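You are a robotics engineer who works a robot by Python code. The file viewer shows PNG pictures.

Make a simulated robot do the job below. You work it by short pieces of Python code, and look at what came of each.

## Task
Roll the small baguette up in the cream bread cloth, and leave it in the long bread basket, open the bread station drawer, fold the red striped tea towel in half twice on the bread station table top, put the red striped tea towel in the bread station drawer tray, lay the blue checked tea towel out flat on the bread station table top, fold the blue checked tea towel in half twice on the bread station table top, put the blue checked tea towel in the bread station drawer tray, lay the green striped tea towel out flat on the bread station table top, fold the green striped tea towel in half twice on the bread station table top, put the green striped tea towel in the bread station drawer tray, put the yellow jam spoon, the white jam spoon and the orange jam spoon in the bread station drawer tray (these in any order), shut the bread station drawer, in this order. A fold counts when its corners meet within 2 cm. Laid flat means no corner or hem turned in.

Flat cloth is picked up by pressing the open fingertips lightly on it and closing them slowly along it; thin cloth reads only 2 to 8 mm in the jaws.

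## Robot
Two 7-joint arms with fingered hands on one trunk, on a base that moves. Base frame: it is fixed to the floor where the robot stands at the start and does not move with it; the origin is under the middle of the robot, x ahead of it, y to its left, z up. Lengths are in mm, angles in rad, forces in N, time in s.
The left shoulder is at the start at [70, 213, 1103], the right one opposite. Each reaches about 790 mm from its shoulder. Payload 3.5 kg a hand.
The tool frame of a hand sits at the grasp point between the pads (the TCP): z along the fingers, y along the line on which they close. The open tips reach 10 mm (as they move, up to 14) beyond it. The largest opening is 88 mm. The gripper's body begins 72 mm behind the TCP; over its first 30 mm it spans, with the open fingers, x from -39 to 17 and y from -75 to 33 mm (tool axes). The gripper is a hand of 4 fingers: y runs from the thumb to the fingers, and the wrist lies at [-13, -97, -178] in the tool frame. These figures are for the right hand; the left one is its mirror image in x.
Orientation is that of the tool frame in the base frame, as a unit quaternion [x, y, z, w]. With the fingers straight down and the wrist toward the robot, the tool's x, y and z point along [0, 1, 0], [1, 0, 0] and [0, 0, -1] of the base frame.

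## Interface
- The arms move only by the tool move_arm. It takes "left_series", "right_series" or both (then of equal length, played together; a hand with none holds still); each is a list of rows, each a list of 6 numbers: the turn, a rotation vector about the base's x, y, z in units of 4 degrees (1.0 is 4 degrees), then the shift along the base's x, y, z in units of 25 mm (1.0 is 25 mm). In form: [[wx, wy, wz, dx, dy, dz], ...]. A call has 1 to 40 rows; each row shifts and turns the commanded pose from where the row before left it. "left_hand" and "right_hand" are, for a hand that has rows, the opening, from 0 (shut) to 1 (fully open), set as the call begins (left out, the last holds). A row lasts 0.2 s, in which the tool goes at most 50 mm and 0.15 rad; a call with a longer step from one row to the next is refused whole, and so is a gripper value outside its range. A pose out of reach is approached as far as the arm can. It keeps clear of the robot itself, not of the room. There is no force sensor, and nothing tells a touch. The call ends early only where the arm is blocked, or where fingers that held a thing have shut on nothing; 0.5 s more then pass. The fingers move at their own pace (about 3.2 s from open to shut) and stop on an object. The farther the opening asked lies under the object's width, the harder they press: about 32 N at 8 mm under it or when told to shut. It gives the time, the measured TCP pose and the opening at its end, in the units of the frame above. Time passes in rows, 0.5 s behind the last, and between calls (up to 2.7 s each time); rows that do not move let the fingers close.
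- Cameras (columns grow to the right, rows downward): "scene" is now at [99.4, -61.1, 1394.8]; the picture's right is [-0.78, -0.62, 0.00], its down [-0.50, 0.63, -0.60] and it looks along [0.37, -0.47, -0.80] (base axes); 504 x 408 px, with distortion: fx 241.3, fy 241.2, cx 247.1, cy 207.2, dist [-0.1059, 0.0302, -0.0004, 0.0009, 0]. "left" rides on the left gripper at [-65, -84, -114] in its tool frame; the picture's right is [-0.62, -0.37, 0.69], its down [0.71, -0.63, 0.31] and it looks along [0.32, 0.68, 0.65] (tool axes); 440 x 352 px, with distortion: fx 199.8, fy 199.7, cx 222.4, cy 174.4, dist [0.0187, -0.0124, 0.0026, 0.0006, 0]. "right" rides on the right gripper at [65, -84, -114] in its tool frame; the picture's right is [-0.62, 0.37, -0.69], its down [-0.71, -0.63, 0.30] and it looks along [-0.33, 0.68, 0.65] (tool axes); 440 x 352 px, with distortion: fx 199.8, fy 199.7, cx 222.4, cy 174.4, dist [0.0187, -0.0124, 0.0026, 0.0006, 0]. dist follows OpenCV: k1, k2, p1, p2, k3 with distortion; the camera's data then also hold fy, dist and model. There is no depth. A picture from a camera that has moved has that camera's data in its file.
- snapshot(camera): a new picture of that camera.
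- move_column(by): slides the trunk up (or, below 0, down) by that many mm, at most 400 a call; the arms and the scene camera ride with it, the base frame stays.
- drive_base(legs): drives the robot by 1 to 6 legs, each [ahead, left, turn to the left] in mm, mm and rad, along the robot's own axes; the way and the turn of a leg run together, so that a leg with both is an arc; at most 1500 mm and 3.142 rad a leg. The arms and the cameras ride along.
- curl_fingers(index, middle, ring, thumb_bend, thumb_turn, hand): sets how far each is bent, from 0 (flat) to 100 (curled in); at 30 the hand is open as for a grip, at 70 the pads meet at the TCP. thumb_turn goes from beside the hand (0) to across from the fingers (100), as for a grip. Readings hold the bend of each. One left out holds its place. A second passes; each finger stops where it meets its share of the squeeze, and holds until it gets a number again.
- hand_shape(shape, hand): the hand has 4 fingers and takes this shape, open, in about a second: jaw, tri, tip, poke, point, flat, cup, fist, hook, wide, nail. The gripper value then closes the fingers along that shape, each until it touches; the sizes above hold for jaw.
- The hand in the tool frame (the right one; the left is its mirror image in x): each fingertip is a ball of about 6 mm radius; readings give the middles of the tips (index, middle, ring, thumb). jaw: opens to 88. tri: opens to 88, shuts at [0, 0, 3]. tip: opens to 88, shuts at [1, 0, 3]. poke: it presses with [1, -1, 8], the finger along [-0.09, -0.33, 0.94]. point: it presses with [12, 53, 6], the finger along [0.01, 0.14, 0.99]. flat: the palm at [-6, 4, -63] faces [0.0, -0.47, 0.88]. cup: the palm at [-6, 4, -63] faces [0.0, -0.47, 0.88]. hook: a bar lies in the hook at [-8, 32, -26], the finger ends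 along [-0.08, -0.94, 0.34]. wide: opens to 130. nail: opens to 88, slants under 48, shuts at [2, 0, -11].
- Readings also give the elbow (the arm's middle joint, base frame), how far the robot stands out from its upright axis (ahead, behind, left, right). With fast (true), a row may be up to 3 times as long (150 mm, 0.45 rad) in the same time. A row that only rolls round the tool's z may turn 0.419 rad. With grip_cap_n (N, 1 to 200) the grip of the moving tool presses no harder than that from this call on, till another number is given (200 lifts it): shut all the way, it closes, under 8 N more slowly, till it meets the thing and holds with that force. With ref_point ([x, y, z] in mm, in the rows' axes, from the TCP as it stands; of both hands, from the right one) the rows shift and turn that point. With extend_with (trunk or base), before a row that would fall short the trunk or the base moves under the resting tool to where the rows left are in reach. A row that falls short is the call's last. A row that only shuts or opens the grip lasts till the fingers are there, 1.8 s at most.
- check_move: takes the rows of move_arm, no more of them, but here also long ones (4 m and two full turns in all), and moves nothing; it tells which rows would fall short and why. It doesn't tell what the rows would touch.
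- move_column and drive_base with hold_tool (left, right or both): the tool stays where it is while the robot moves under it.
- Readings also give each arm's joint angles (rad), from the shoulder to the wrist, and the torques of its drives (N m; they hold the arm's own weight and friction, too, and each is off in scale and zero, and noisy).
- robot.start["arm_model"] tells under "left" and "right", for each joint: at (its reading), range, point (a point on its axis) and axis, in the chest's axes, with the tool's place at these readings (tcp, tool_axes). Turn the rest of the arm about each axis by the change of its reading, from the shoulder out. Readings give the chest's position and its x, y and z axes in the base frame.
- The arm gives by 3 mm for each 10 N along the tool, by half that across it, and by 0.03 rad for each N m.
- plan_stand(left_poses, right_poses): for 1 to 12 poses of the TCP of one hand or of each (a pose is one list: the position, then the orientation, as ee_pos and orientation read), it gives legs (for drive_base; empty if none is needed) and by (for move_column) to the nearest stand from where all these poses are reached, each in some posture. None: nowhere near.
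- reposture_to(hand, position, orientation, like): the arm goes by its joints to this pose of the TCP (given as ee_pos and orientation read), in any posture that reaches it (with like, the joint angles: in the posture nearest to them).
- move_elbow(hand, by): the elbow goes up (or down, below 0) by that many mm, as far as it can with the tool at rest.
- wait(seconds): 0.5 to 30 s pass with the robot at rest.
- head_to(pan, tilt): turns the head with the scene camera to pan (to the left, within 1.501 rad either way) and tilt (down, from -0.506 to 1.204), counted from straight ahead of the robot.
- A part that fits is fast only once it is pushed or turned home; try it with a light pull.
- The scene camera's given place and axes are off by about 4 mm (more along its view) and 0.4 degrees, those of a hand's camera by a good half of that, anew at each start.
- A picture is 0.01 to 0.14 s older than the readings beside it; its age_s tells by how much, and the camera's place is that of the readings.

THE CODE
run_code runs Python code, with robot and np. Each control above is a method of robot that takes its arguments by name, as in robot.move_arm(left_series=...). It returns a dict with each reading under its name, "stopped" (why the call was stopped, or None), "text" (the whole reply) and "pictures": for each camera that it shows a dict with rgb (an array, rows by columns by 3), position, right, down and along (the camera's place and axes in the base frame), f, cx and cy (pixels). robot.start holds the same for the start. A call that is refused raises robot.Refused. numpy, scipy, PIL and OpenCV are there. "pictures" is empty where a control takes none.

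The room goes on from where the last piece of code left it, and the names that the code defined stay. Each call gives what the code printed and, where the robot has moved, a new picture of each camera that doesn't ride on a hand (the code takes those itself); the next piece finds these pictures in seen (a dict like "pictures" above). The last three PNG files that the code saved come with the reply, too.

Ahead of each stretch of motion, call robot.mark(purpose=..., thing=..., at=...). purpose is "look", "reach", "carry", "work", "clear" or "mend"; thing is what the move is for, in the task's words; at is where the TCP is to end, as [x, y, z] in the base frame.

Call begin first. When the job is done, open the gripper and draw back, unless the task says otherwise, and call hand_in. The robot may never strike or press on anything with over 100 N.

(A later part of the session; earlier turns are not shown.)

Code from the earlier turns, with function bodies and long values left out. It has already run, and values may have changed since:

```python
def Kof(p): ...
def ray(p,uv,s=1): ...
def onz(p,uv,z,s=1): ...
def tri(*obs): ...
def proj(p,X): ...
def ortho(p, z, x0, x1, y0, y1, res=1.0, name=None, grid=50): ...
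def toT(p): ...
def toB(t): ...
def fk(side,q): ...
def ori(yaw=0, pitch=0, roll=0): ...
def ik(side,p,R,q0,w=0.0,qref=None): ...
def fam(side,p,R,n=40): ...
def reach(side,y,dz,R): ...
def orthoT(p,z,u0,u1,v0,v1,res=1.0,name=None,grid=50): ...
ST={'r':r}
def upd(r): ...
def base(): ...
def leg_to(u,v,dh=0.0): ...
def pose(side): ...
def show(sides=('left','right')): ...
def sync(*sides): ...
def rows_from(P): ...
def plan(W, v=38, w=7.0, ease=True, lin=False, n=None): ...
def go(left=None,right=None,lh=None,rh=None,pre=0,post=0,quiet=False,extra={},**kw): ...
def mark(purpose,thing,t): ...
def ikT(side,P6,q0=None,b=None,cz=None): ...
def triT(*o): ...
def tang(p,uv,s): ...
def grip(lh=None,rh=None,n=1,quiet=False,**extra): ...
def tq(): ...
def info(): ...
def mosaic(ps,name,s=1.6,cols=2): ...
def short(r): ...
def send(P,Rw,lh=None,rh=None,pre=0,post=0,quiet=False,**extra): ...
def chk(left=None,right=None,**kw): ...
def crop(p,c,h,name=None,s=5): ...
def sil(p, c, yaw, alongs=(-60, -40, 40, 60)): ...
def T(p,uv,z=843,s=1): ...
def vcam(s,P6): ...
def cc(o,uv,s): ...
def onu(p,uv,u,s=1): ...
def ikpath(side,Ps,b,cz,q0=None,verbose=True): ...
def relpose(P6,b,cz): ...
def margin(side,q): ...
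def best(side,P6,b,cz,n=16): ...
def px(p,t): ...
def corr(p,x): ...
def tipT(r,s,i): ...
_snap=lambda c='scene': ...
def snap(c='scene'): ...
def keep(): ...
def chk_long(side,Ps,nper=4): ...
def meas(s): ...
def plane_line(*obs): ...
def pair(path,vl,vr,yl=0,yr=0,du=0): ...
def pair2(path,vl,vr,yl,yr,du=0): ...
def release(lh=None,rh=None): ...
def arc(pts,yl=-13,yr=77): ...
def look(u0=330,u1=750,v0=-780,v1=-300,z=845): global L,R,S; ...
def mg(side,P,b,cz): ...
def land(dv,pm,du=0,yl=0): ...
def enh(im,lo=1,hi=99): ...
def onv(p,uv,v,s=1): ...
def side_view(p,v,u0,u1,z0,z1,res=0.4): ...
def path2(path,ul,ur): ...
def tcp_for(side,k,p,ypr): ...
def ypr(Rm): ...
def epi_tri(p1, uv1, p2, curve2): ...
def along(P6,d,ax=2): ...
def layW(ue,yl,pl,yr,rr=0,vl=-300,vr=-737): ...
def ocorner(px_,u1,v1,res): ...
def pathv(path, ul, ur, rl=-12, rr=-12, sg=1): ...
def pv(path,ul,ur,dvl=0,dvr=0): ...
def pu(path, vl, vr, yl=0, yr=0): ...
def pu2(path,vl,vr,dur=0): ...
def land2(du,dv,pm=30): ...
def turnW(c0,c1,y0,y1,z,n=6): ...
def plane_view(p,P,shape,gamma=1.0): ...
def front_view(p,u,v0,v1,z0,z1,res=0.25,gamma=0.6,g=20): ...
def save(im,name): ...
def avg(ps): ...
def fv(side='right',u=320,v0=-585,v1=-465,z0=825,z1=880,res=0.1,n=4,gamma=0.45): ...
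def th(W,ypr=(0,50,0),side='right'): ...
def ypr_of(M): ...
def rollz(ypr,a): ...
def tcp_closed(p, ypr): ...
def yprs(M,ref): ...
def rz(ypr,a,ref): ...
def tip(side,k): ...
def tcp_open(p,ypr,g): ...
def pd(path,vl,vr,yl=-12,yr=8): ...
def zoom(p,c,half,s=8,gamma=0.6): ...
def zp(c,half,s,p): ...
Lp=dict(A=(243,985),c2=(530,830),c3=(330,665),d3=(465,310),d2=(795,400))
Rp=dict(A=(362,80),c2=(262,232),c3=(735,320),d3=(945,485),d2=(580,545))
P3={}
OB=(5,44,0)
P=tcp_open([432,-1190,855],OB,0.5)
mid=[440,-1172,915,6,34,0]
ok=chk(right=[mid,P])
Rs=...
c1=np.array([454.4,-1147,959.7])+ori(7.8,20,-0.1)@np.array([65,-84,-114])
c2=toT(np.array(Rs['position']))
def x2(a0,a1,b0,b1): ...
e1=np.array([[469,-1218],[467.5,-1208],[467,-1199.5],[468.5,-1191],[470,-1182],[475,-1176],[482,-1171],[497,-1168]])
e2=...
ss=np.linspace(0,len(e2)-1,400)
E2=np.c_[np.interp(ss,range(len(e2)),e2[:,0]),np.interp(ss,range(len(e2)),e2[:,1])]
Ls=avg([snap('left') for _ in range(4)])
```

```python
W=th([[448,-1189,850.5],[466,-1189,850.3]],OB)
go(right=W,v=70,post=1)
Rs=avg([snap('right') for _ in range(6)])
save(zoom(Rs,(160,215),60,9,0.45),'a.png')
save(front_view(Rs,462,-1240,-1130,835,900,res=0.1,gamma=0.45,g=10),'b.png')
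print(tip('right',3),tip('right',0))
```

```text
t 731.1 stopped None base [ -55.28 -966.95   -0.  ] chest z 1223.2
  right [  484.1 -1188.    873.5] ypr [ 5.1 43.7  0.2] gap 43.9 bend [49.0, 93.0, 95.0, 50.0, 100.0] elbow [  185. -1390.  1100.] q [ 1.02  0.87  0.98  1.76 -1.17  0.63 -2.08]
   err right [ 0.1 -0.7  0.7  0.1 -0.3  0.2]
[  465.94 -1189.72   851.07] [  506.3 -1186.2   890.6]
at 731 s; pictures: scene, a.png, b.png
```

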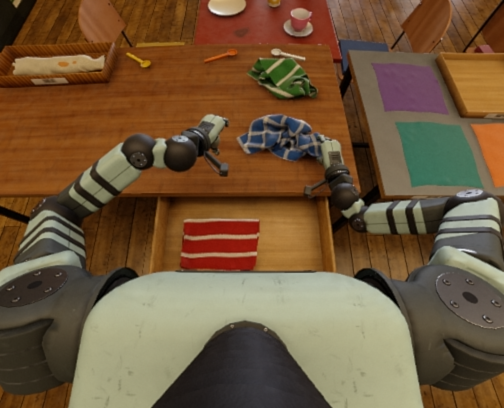

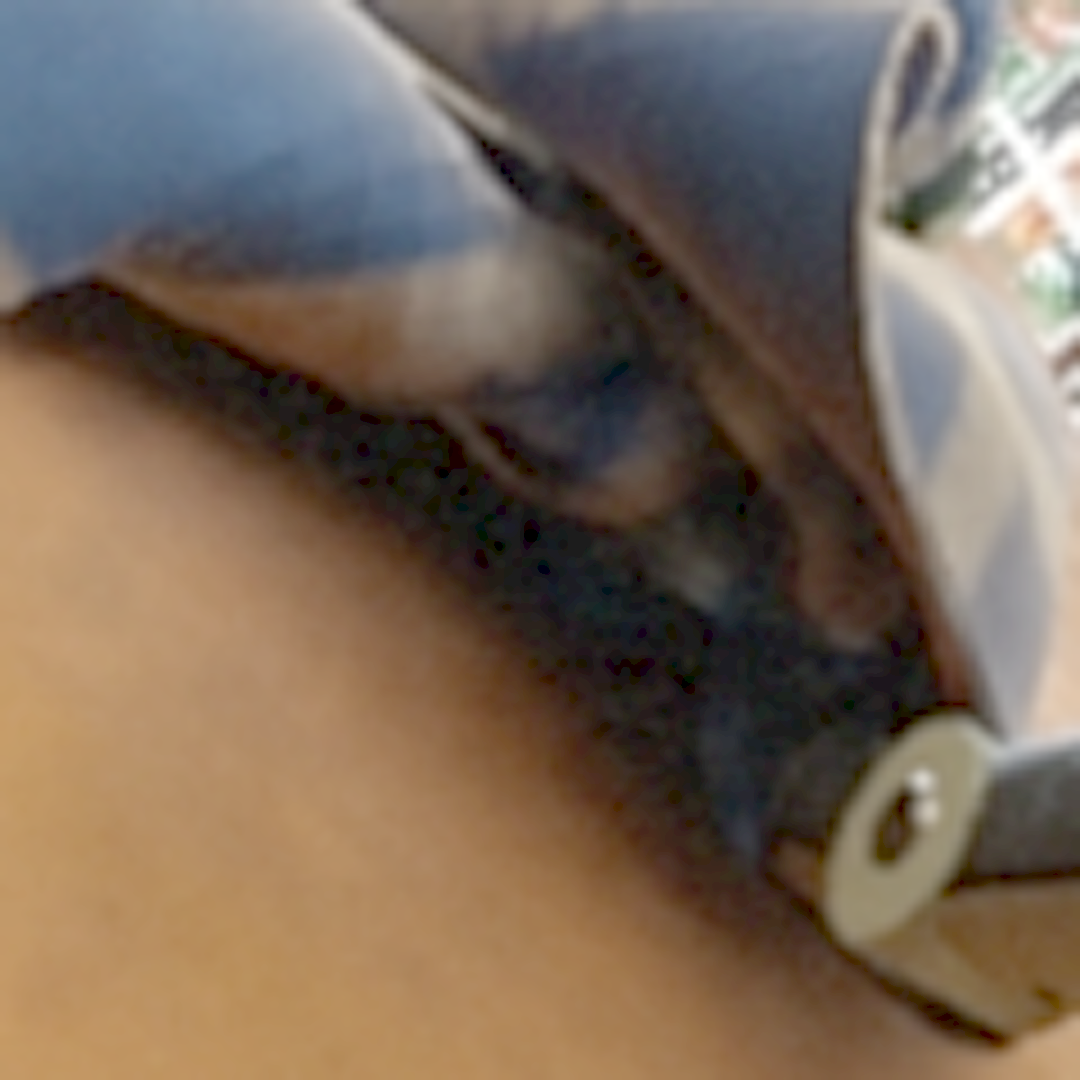

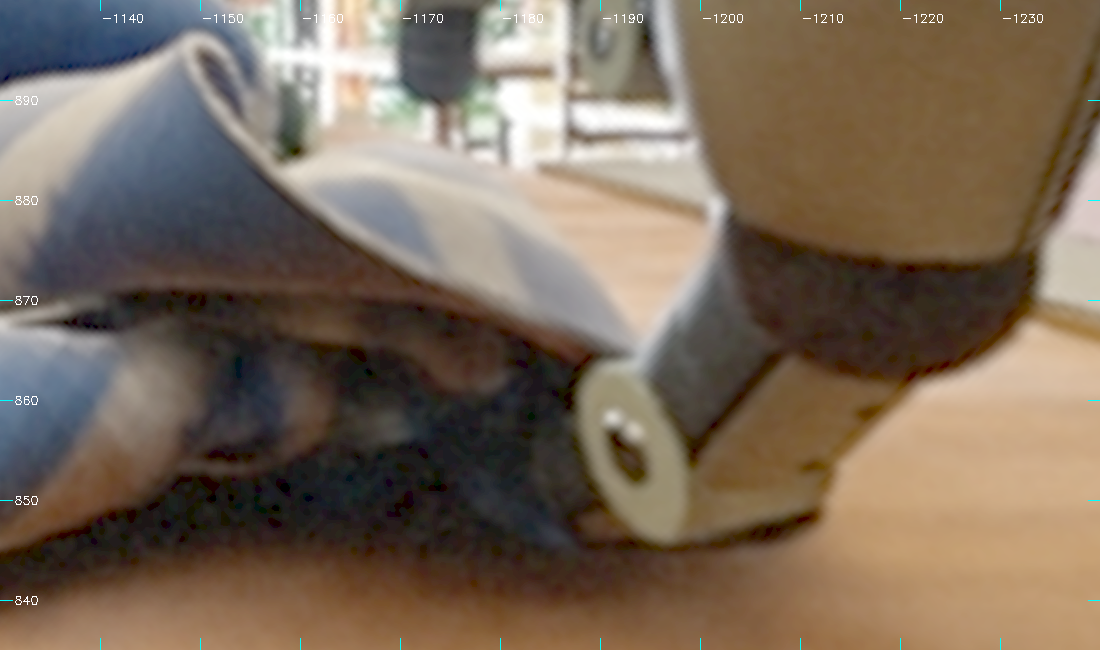

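```python
P=tcp_closed([470,-1190,858],(5,41,0)); print(np.round(P,1))
go(right=[P],rh=0,n=8,post=3,extra=dict(grip_cap_n=9))
grip(rh=0,grip_cap_n=9)
Rs=avg([snap('right') for _ in range(6)]); Ss=avg([snap('scene') for _ in range(4)])
save(zoom(Rs,(170,205),70,8,0.45),'a.png')
save(zoom(Ss,px(Ss,[490,-1190,860]),30,16),'b.png')
print(tip('right',3),tip('right',0))
```

```text
[  471.8 -1189.8   864.2     5.     41.      0. ]
t 733.7 stopped None base [ -55.38 -966.97   -0.  ] chest z 1223.1
  right [  472.4 -1190.    865.2] ypr [ 5. 41.  0.] gap 0.0 bend [69.0, 96.0, 97.0, 70.0, 100.0] elbow [  181. -1395.  1103.] q [ 1.02  0.9   0.96  1.8  -1.15  0.65 -2.08]
   err right [ 0.6 -0.2  1.  -0.   0.   0. ]
t 734.7 stopped None base [ -55.38 -966.97   -0.  ] chest z 1223.1
  right [  472.4 -1189.9   865.2] ypr [ 5. 41.  0.] gap 0.0 bend [70.0, 100.0, 100.0, 70.0, 100.0] elbow [  181. -1395.  1103.] q [ 1.02  0.9   0.96  1.8  -1.15  0.65 -2.08]
   tips [[1.7, 2.6, 3.5], [-7.6, -1.7, -49.4], [-21.0, -4.4, -54.2], [-0.2, -7.2, 4.4]] err [ 0.5 -0.1  1.  -0.   0.   0. ]
[  469.87 -1190.36   857.15] [  476.48 -1187.88   864.27]
at 735 s; pictures: scene, a.png, b.png
```

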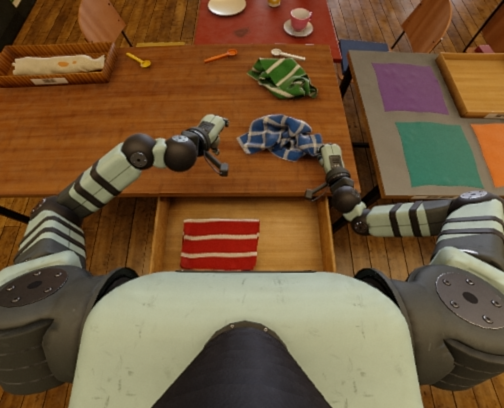

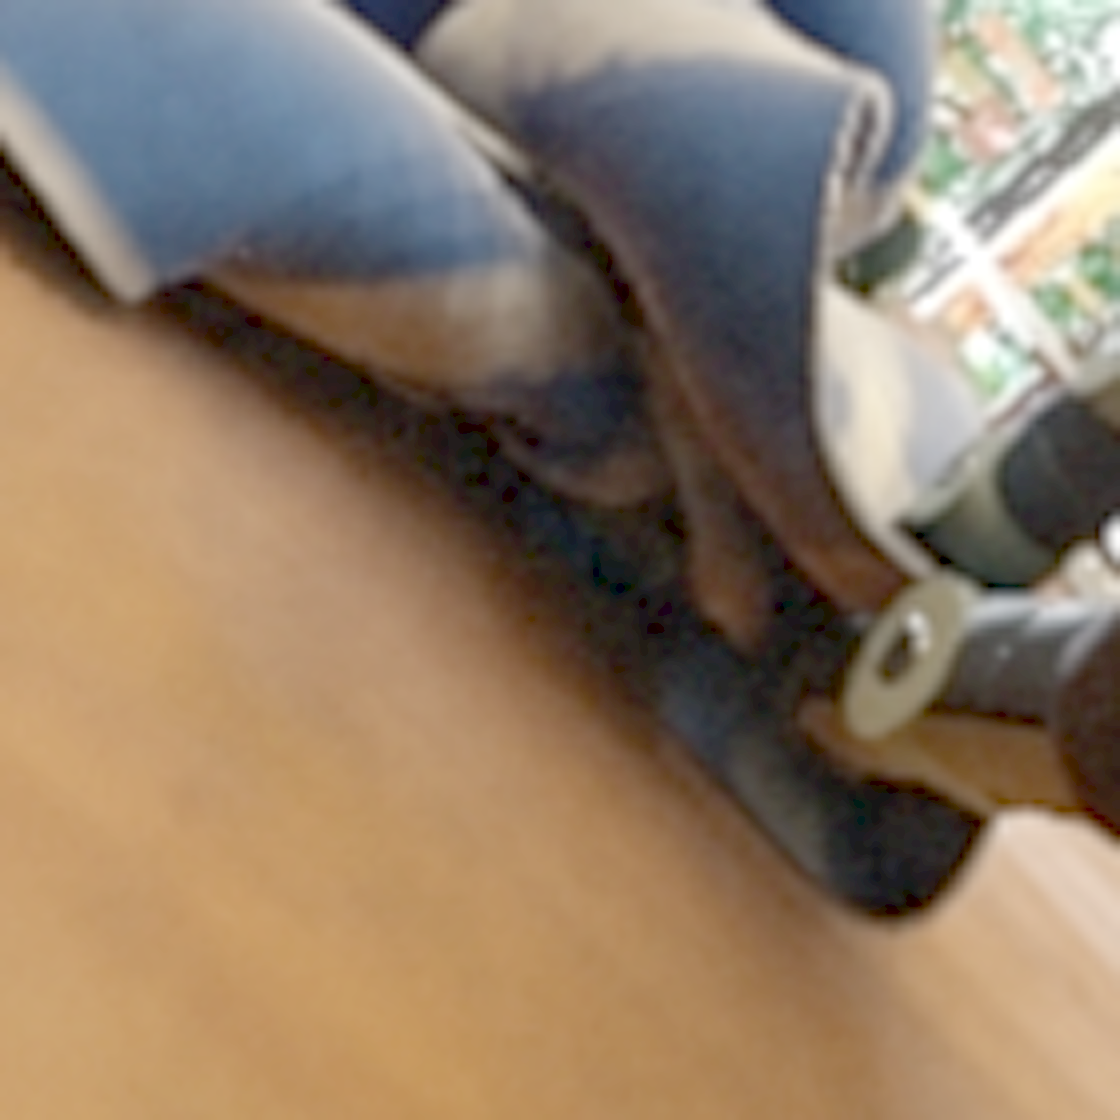

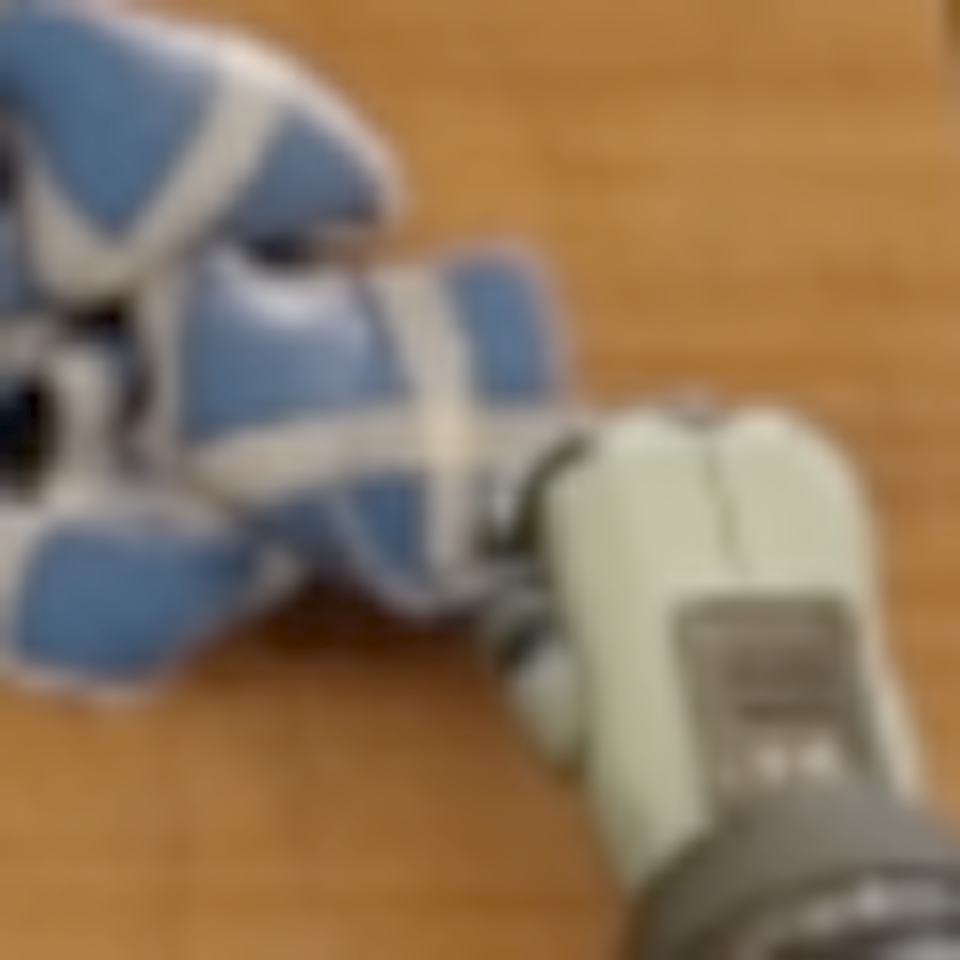

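```python
W=[[480,-1175,930,5,45,0],[500,-1120,1100,5,58,0],[500,-1095,1280,5,72,0],[500,-1090,1440,5,82,0]]
b=[*base()[:2],0]
for w in W: print(mg('right',w,b,1223))
ok=chk(right=W,v=200)
```

```text
0.53
0.26
0.23
0.39
16 rows: every row is in reach
at 735 s; pictures: scene
```

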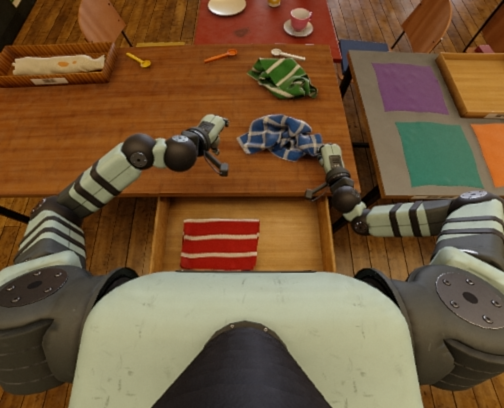

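```python
mark('work','blue checked tea towel',W[-1])
go(right=W,v=200,post=2)
print(ST['r']['right_fingertips'])
upd(robot.head_to(pan=-0.15,tilt=0.65))
Ss=avg([snap('scene') for _ in range(4)]); Ls=avg([snap('left') for _ in range(4)]); Rs=avg([snap('right') for _ in range(4)])
save(zoom(Ss,(252,204),150,3.5),'a.png')
save(zoom(Ls,(264,176),176,3),'b.png')
save(zoom(Rs,(200,176),176,3),'c.png')
```

```text
t 738.7 stopped None base [ -55.38 -966.97   -0.  ] chest z 1223.6
  right [  501.4 -1090.5  1440.2] ypr [ 6.1 82.  -1.3] gap 0.0 bend [70.0, 100.0, 100.0, 70.0, 100.0] elbow [  245. -1367.  1233.] q [ 1.56  0.78  2.02  2.14 -0.41  1.14 -2.24]
   err right [ 1.4 -0.5  0.2  1.1  0.  -1.3]
[[1.7, 2.6, 3.5], [-7.6, -1.7, -49.4], [-21.1, -3.5, -54.3], [-0.2, -7.2, 4.4]]
at 746 s; pictures: scene, a.png, b.png, c.png
```

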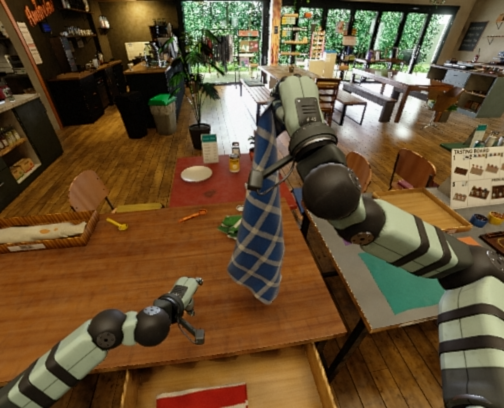

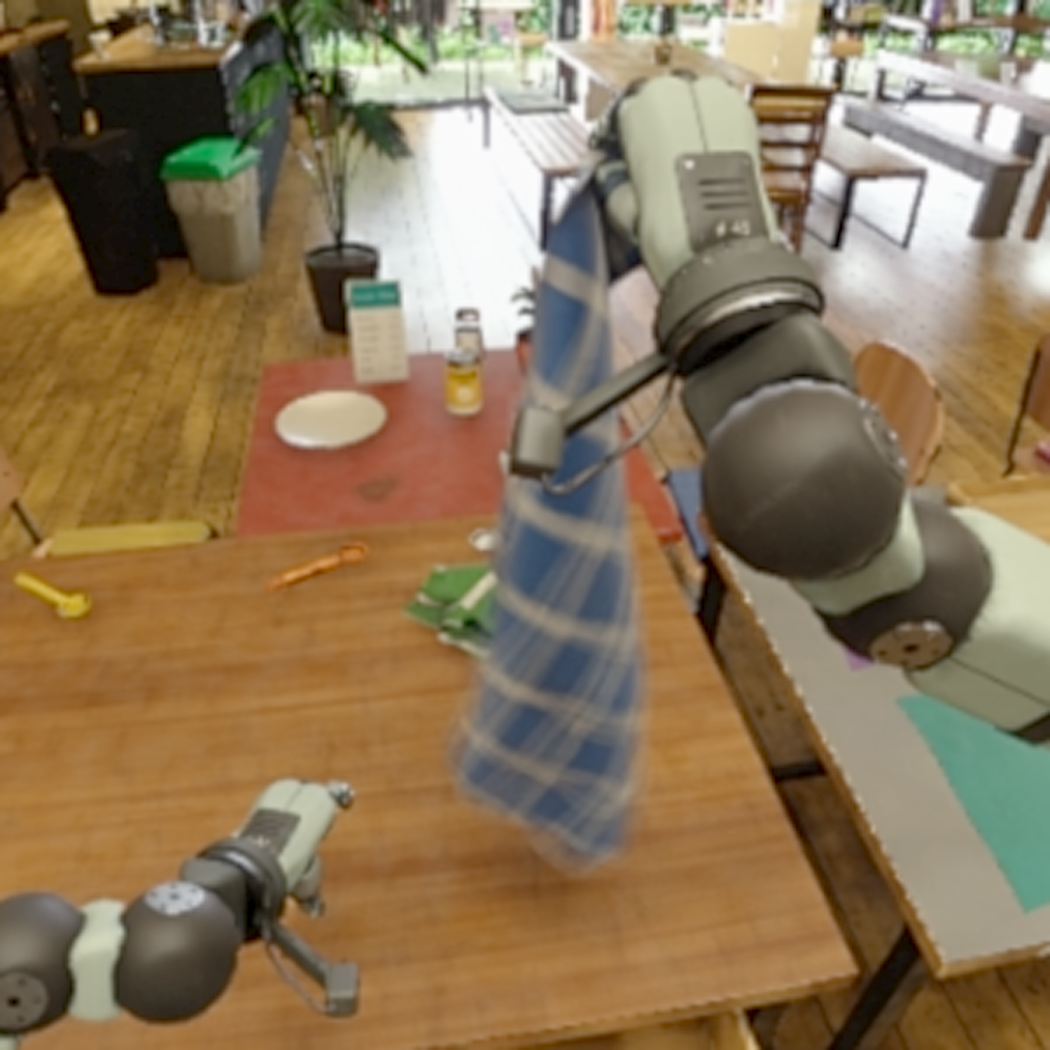

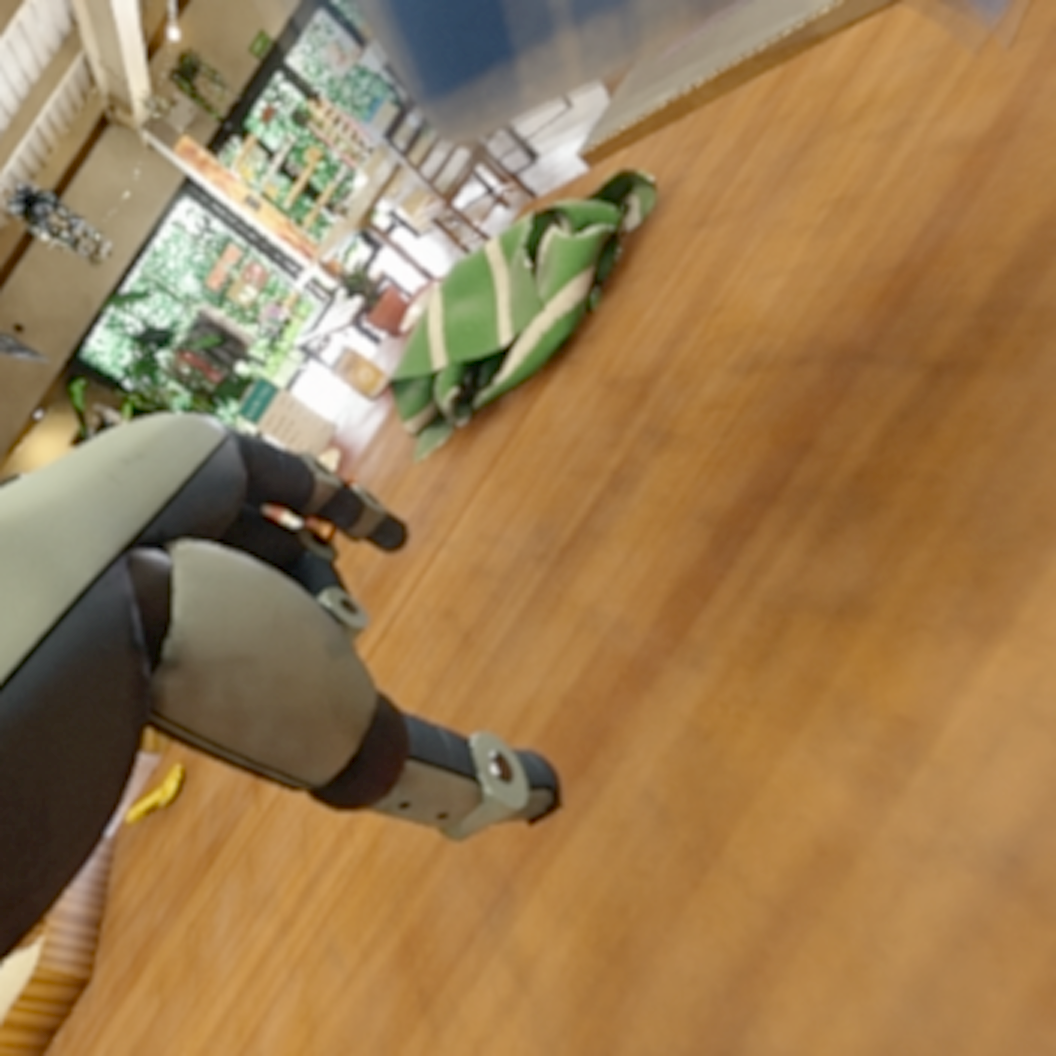

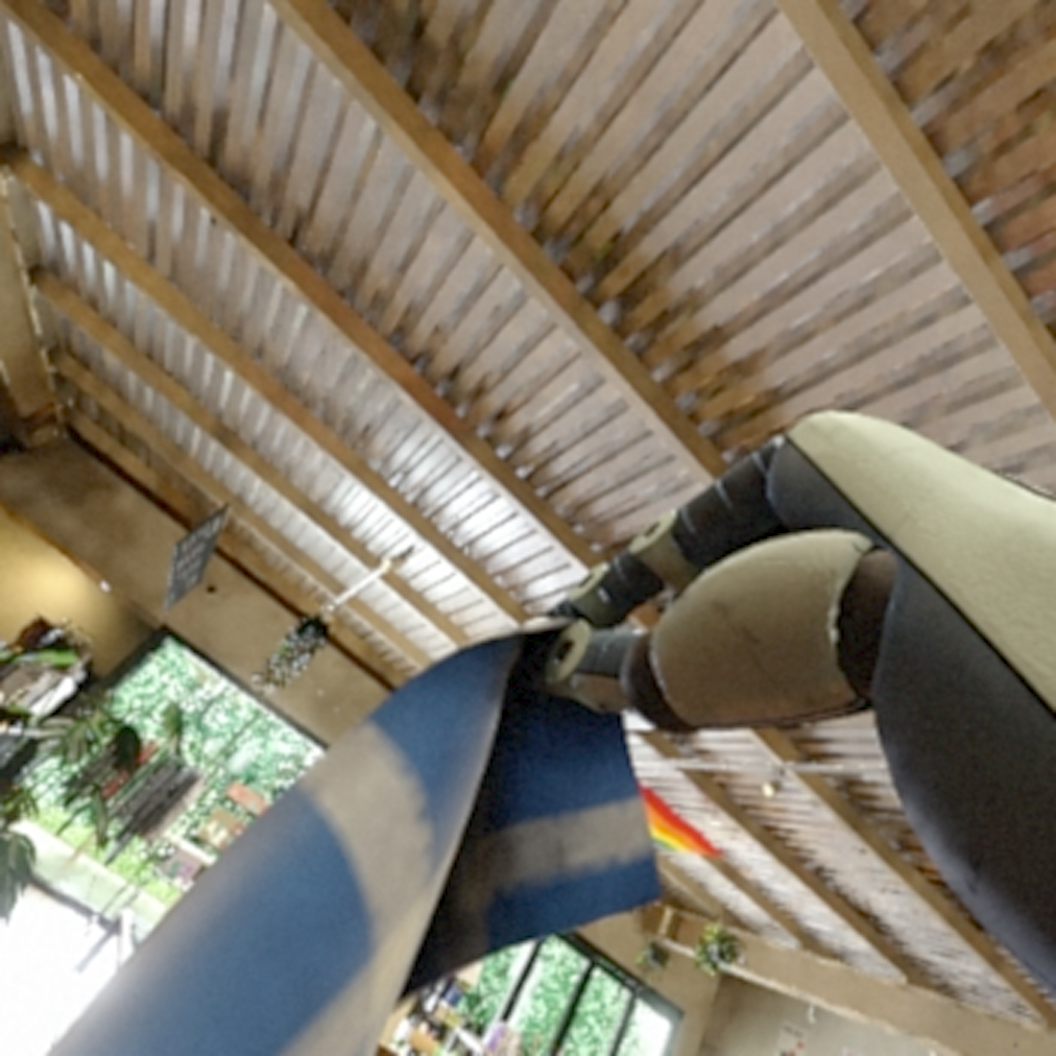

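```python
upd(robot.wait(seconds=3))
S1=snap('scene'); L1=snap('left'); R1=snap('right'); S2=snap('scene')
save(zoom(S1,(256,240),75,7),'a.png')
save(zoom(L1,(264,176),176,3),'b.png')
save(zoom(R1,(176,176),176,3),'c.png')
print(np.abs(S1['rgb'].astype(int)-S2['rgb'])[200:310,220:290].mean(), toT(np.array(S1['position'])))
```

```text
0.7104761904761905 [  85.48 -980.41 1533.23]
at 749 s; pictures: scene, a.png, b.png, c.png
```

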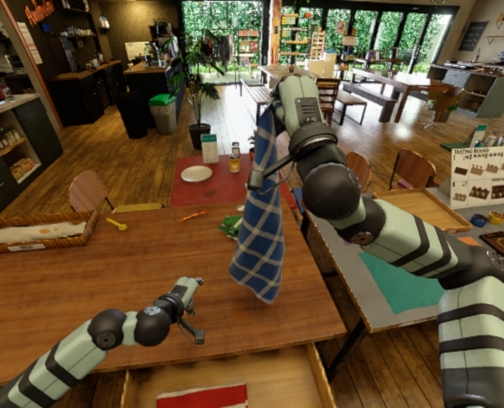

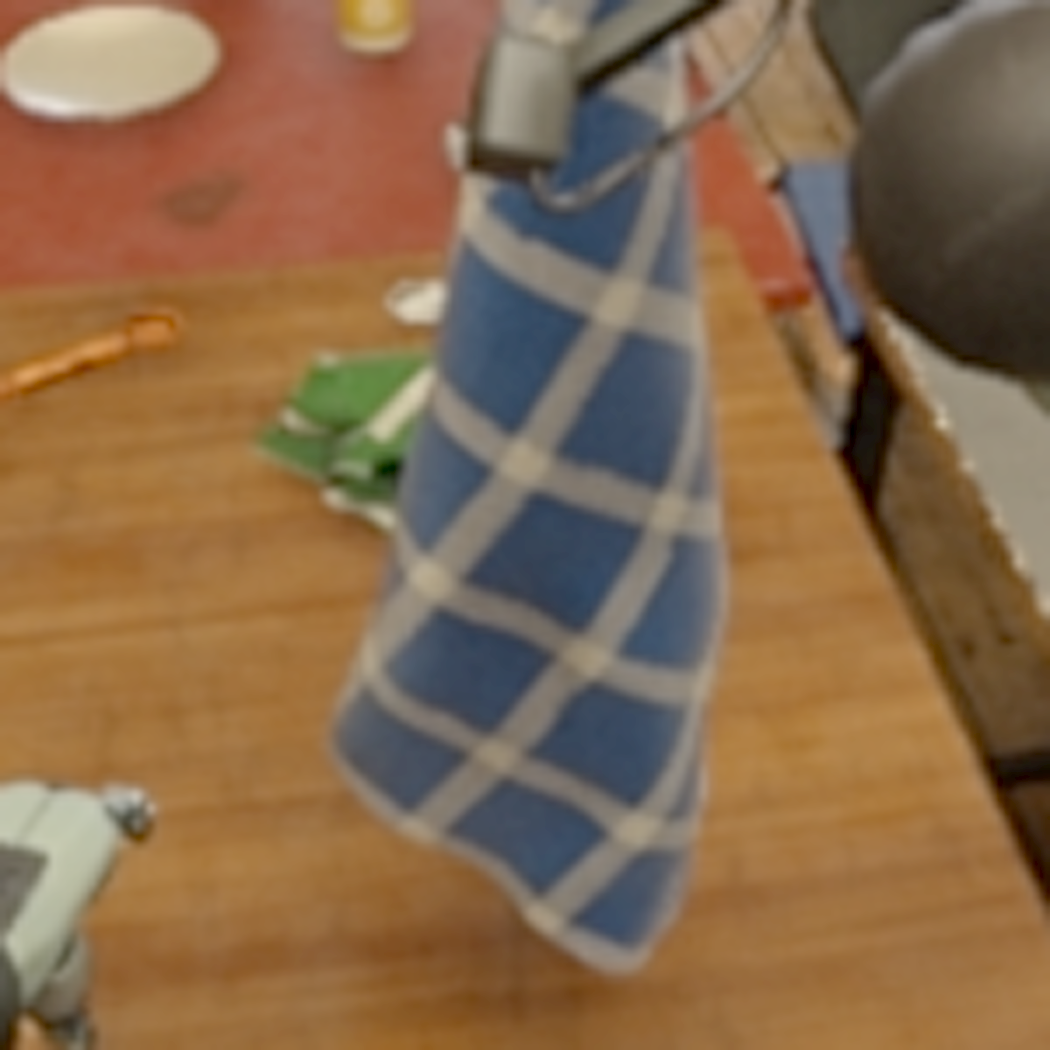

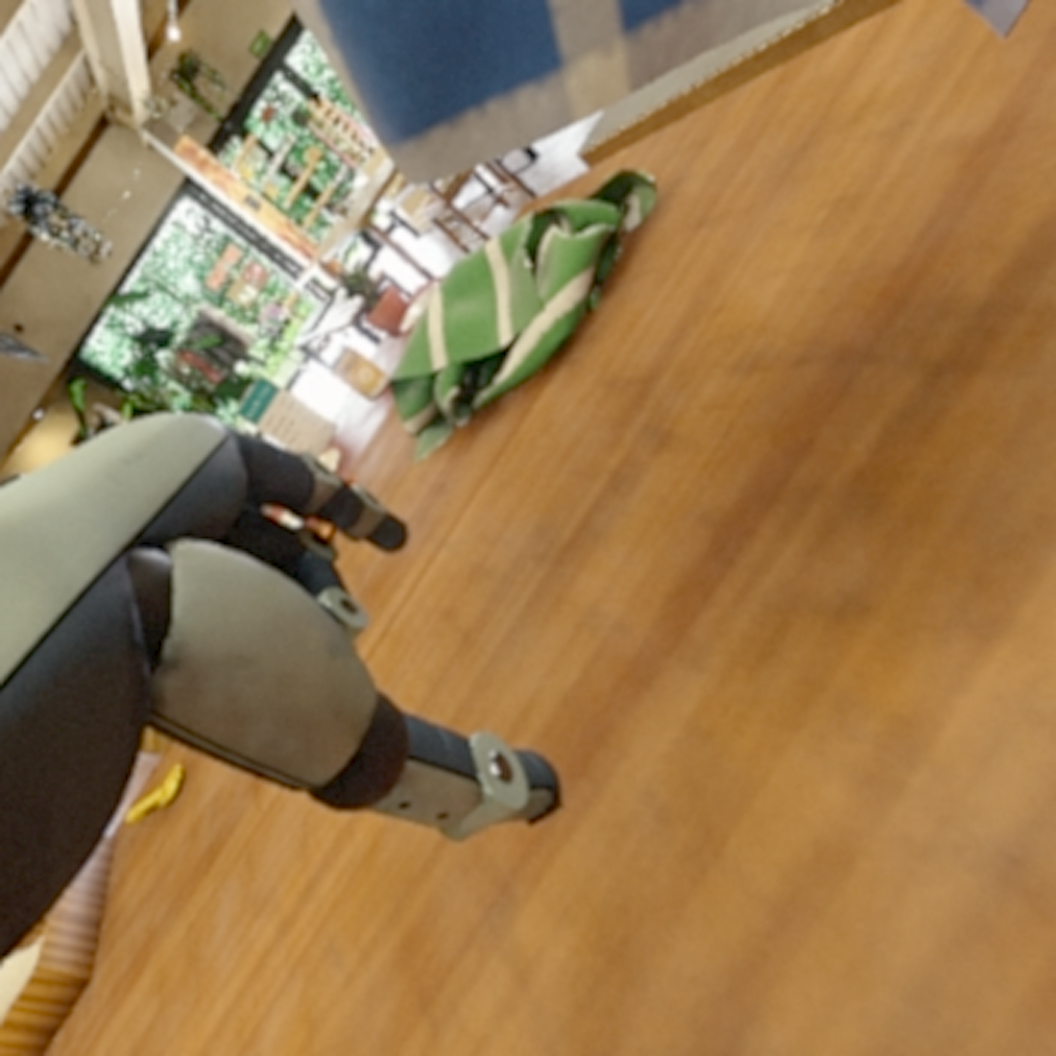

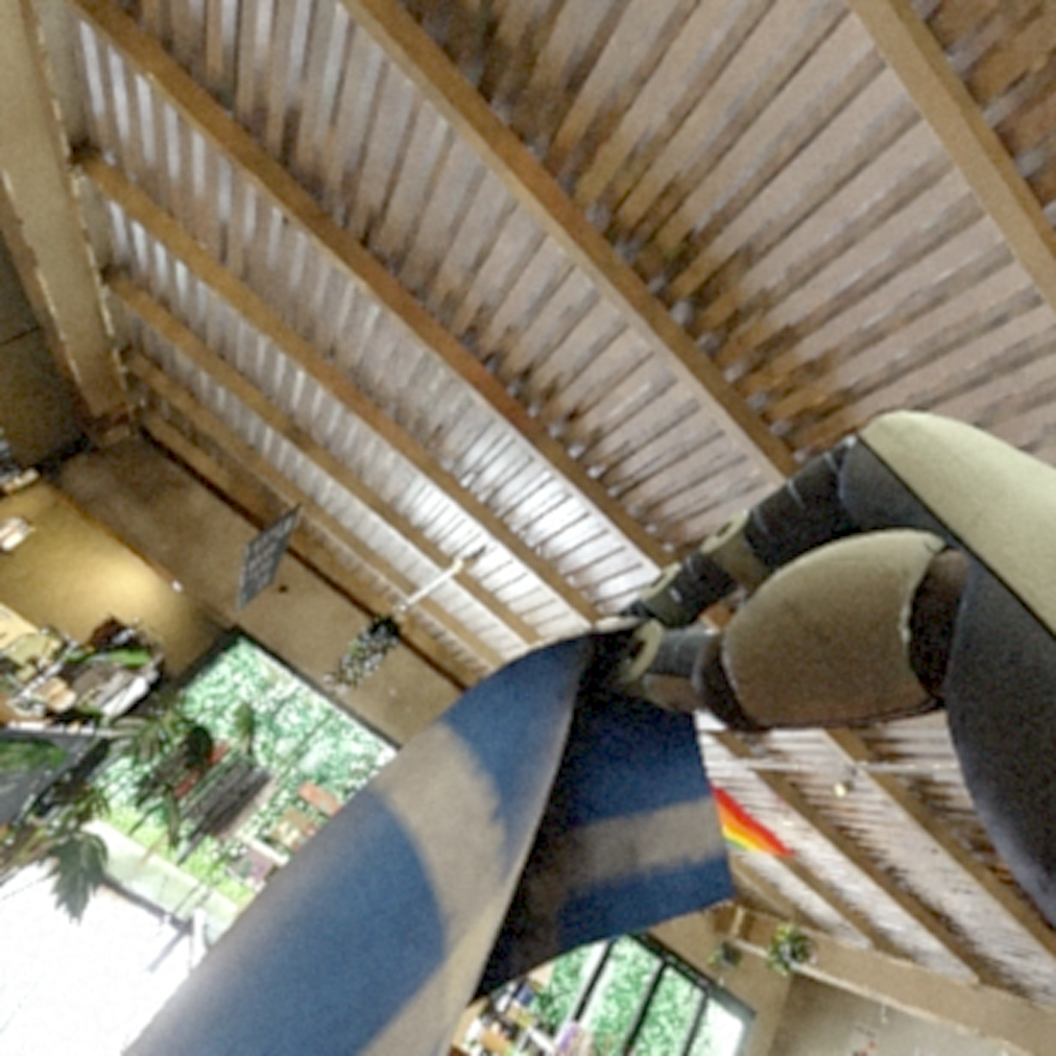

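```python
b=[*base()[:2],0]
for y in (40,60,80,100,120,140): print(y,mg('right',[500,-1090,1440,y,82,0],b,1223),mg('right',[500,-1090,1440,y,60,0],b,1223))
print(ori(-30,0,-80).round(2))
for y in (0,-30,-60): print(y,mg('left',[530,-925,1000,y,0,-80],b,1223))
Wl=[[500,-900,985,-25,10,-40],[530,-915,1005,-30,0,-80]]
Wr=[[500,-1090,1440,45,82,0],[500,-1090,1440,90,82,0]]
ok=chk(left=Wl,right=Wr,w=28)
```

```text
40 0.57 0.7
60 0.84 0.9
80 0.43 0.9
100 0.56 0.39
120 -1 -1
140 -1 -1
[[ 0.09  0.87 -0.49]
 [ 0.15 -0.5  -0.85]
 [-0.98  0.   -0.17]]
0 0.91
-30 0.83
-60 -1
12 rows: every row is in reach
at 749 s; pictures: scene
```

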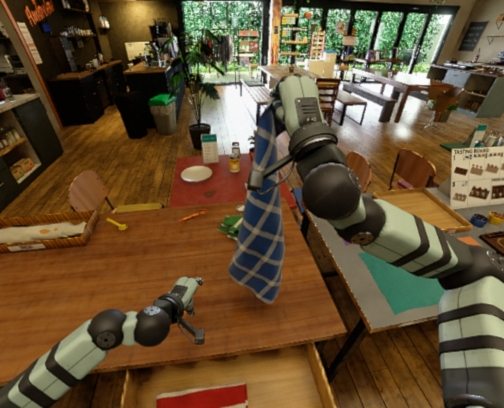

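```python
mark('reach','blue checked tea towel',Wl[-1])
go(left=Wl,right=Wr,w=26,post=4)
upd(robot.wait(seconds=2))
S1=snap('scene'); L1=snap('left'); R1=snap('right')
save(zoom(S1,(256,200),130,4),'a.png')
save(zoom(L1,(220,176),176,3),'b.png')
save(zoom(R1,(176,176),176,3),'c.png')
```

```text
t 752.6 stopped None base [ -55.28 -966.95   -0.  ] chest z 1223.6
  left [ 529.5 -914.3 1004.9] ypr [-29.9  -0.1 -79.9] gap 69.3 bend [39.0, 93.0, 95.0, 38.0, 99.0] elbow [ 279. -655. 1123.] q [ 1.16  0.43  1.99  0.71  0.9  -0.93 -1.19]
  right [  500.1 -1090.2  1440.3] ypr [89.6 82.2  0.4] gap 0.0 bend [71.0, 100.0, 100.0, 70.0, 100.0] elbow [  257. -1352.  1230.] q [ 1.53  0.7   2.17  1.18 -0.06 -1.01 -1.18]
   err left [-0.5  0.7 -0.1  0.1 -0.1  0.1]
   err right [ 0.1 -0.2  0.3 -0.4  0.2  0.4]
at 755 s; pictures: scene, a.png, b.png, c.png
```

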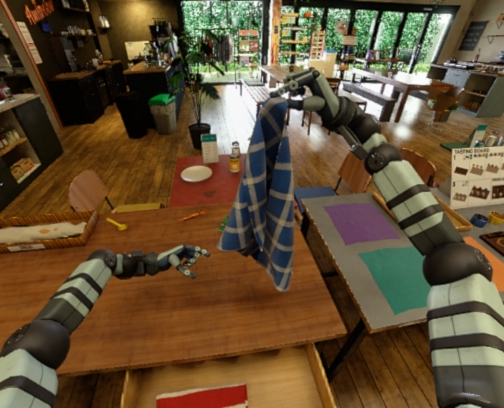

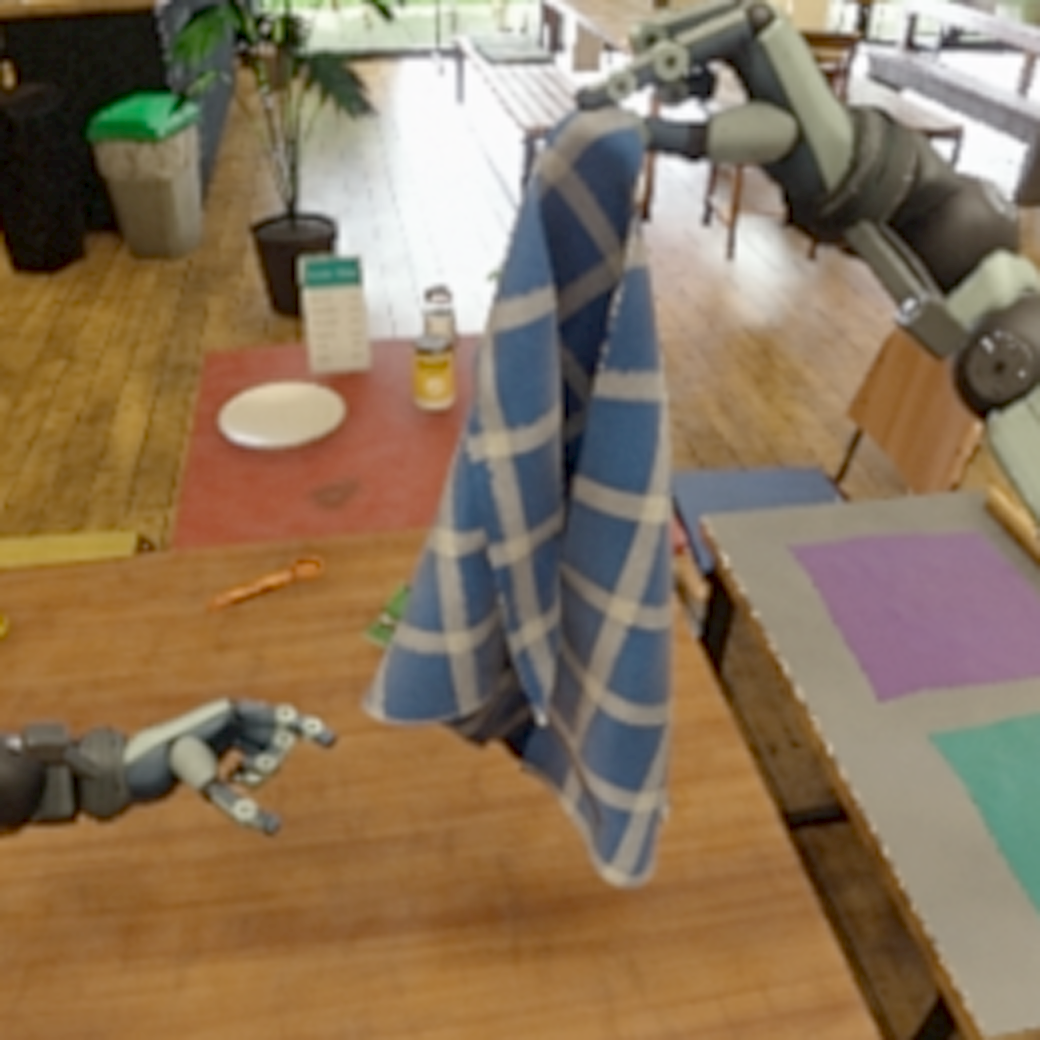

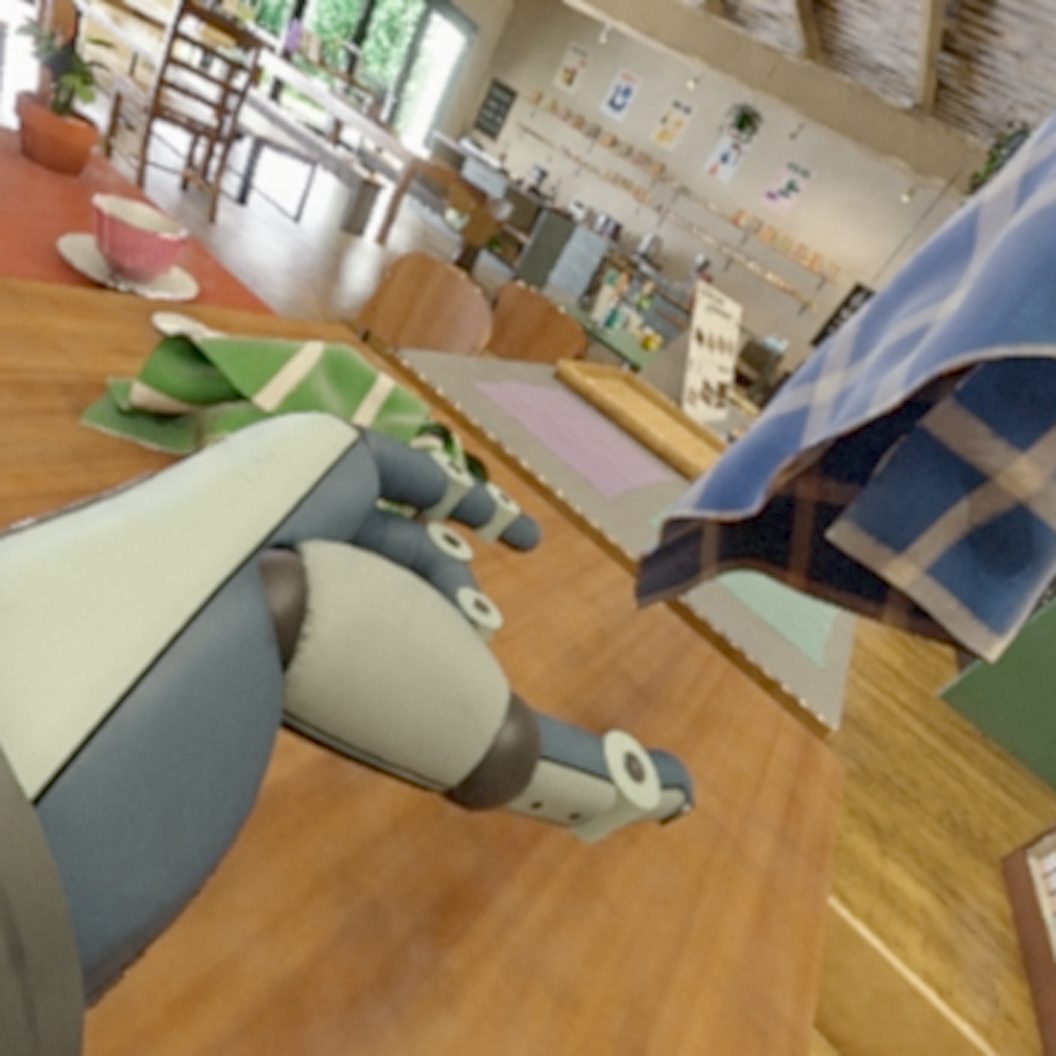

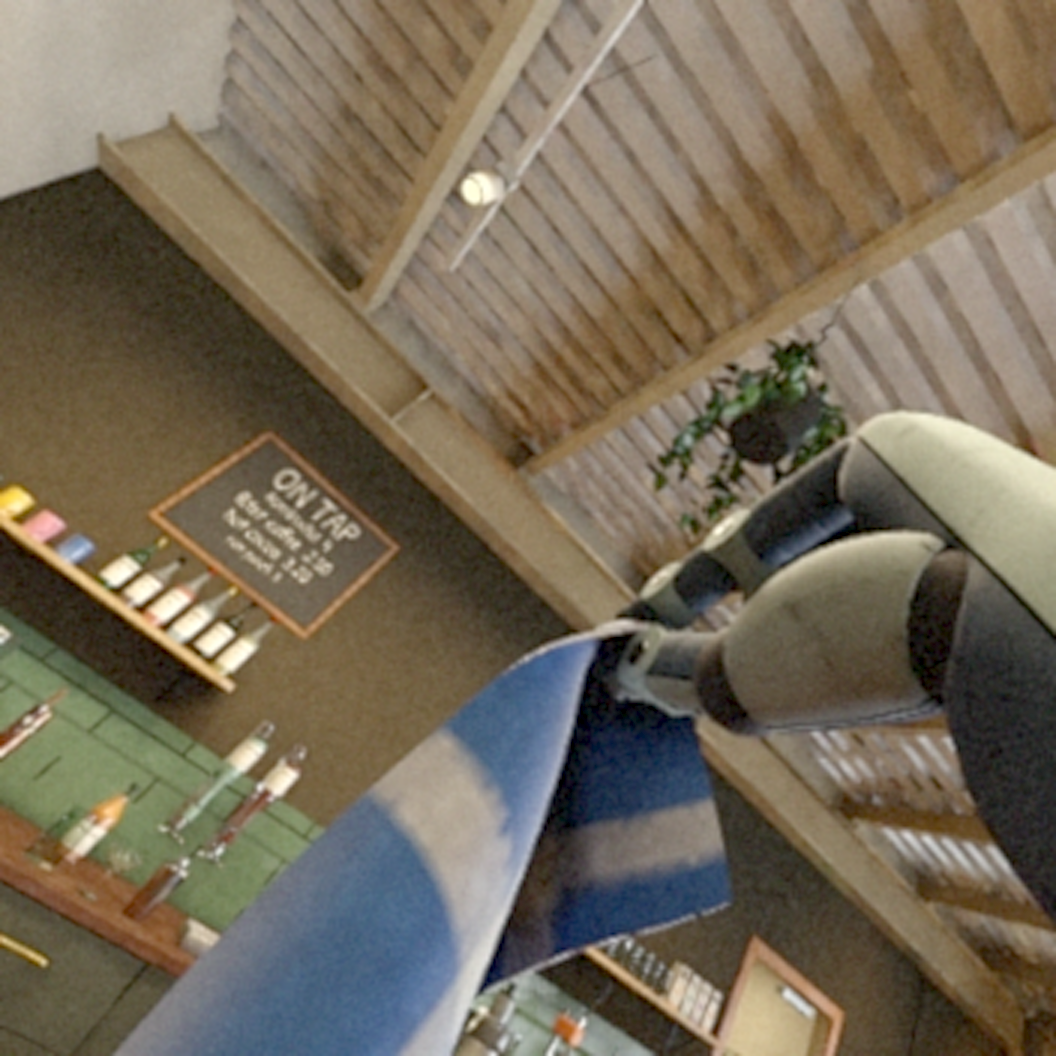

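```python
S1=avg([snap('scene') for _ in range(4)]); L1=avg([snap('left') for _ in range(3)])
def ray_overlay(pa,uv,pb,c,half,s,ds,im=None,gamma=0.5):
    import cv2
    im=np.array(zoom(pb,c,half,s,gamma)) if im is None else im
    o=toT(np.array(pa['position'])); q=np.array(T(pa,uv,o[2]-100),float); d=(q-o)/np.linalg.norm(q-o)
    if np.dot(toB(o+d)-toB(o),pa['along'])<0: d=-d
    im=np.ascontiguousarray(im)
    for t in ds:
        p=o+d*t; k=px(pb,p); x=int((k[0]-c[0]+half)*s); y=int((k[1]-c[1]+half)*s)
        cv2.circle(im,(x,y),3,(255,0,0),-1); cv2.putText(im,str(t),(x+5,y),0,0.45,(255,255,0),1)
        print(t,p.round(0),end=' | ')
    print()
    return im
im=ray_overlay(L1,(320,178.3),S1,(256,240),55,10,range(240,400,20))
save(im,'a.png')
save(zoom(L1,(325,160),85,6,0.5),'b.png')
```

```text
240 [  494. -1021.  1043.] | 260 [  493. -1041.  1039.] | 280 [  492. -1061.  1036.] | 300 [  491. -1080.  1032.] | 320 [  490. -1100.  1028.] | 340 [  489. -1119.  1024.] | 360 [  488. -1139.  1020.] | 380 [  487. -1159.  1017.] |
at 755 s; pictures: a.png, b.png
```

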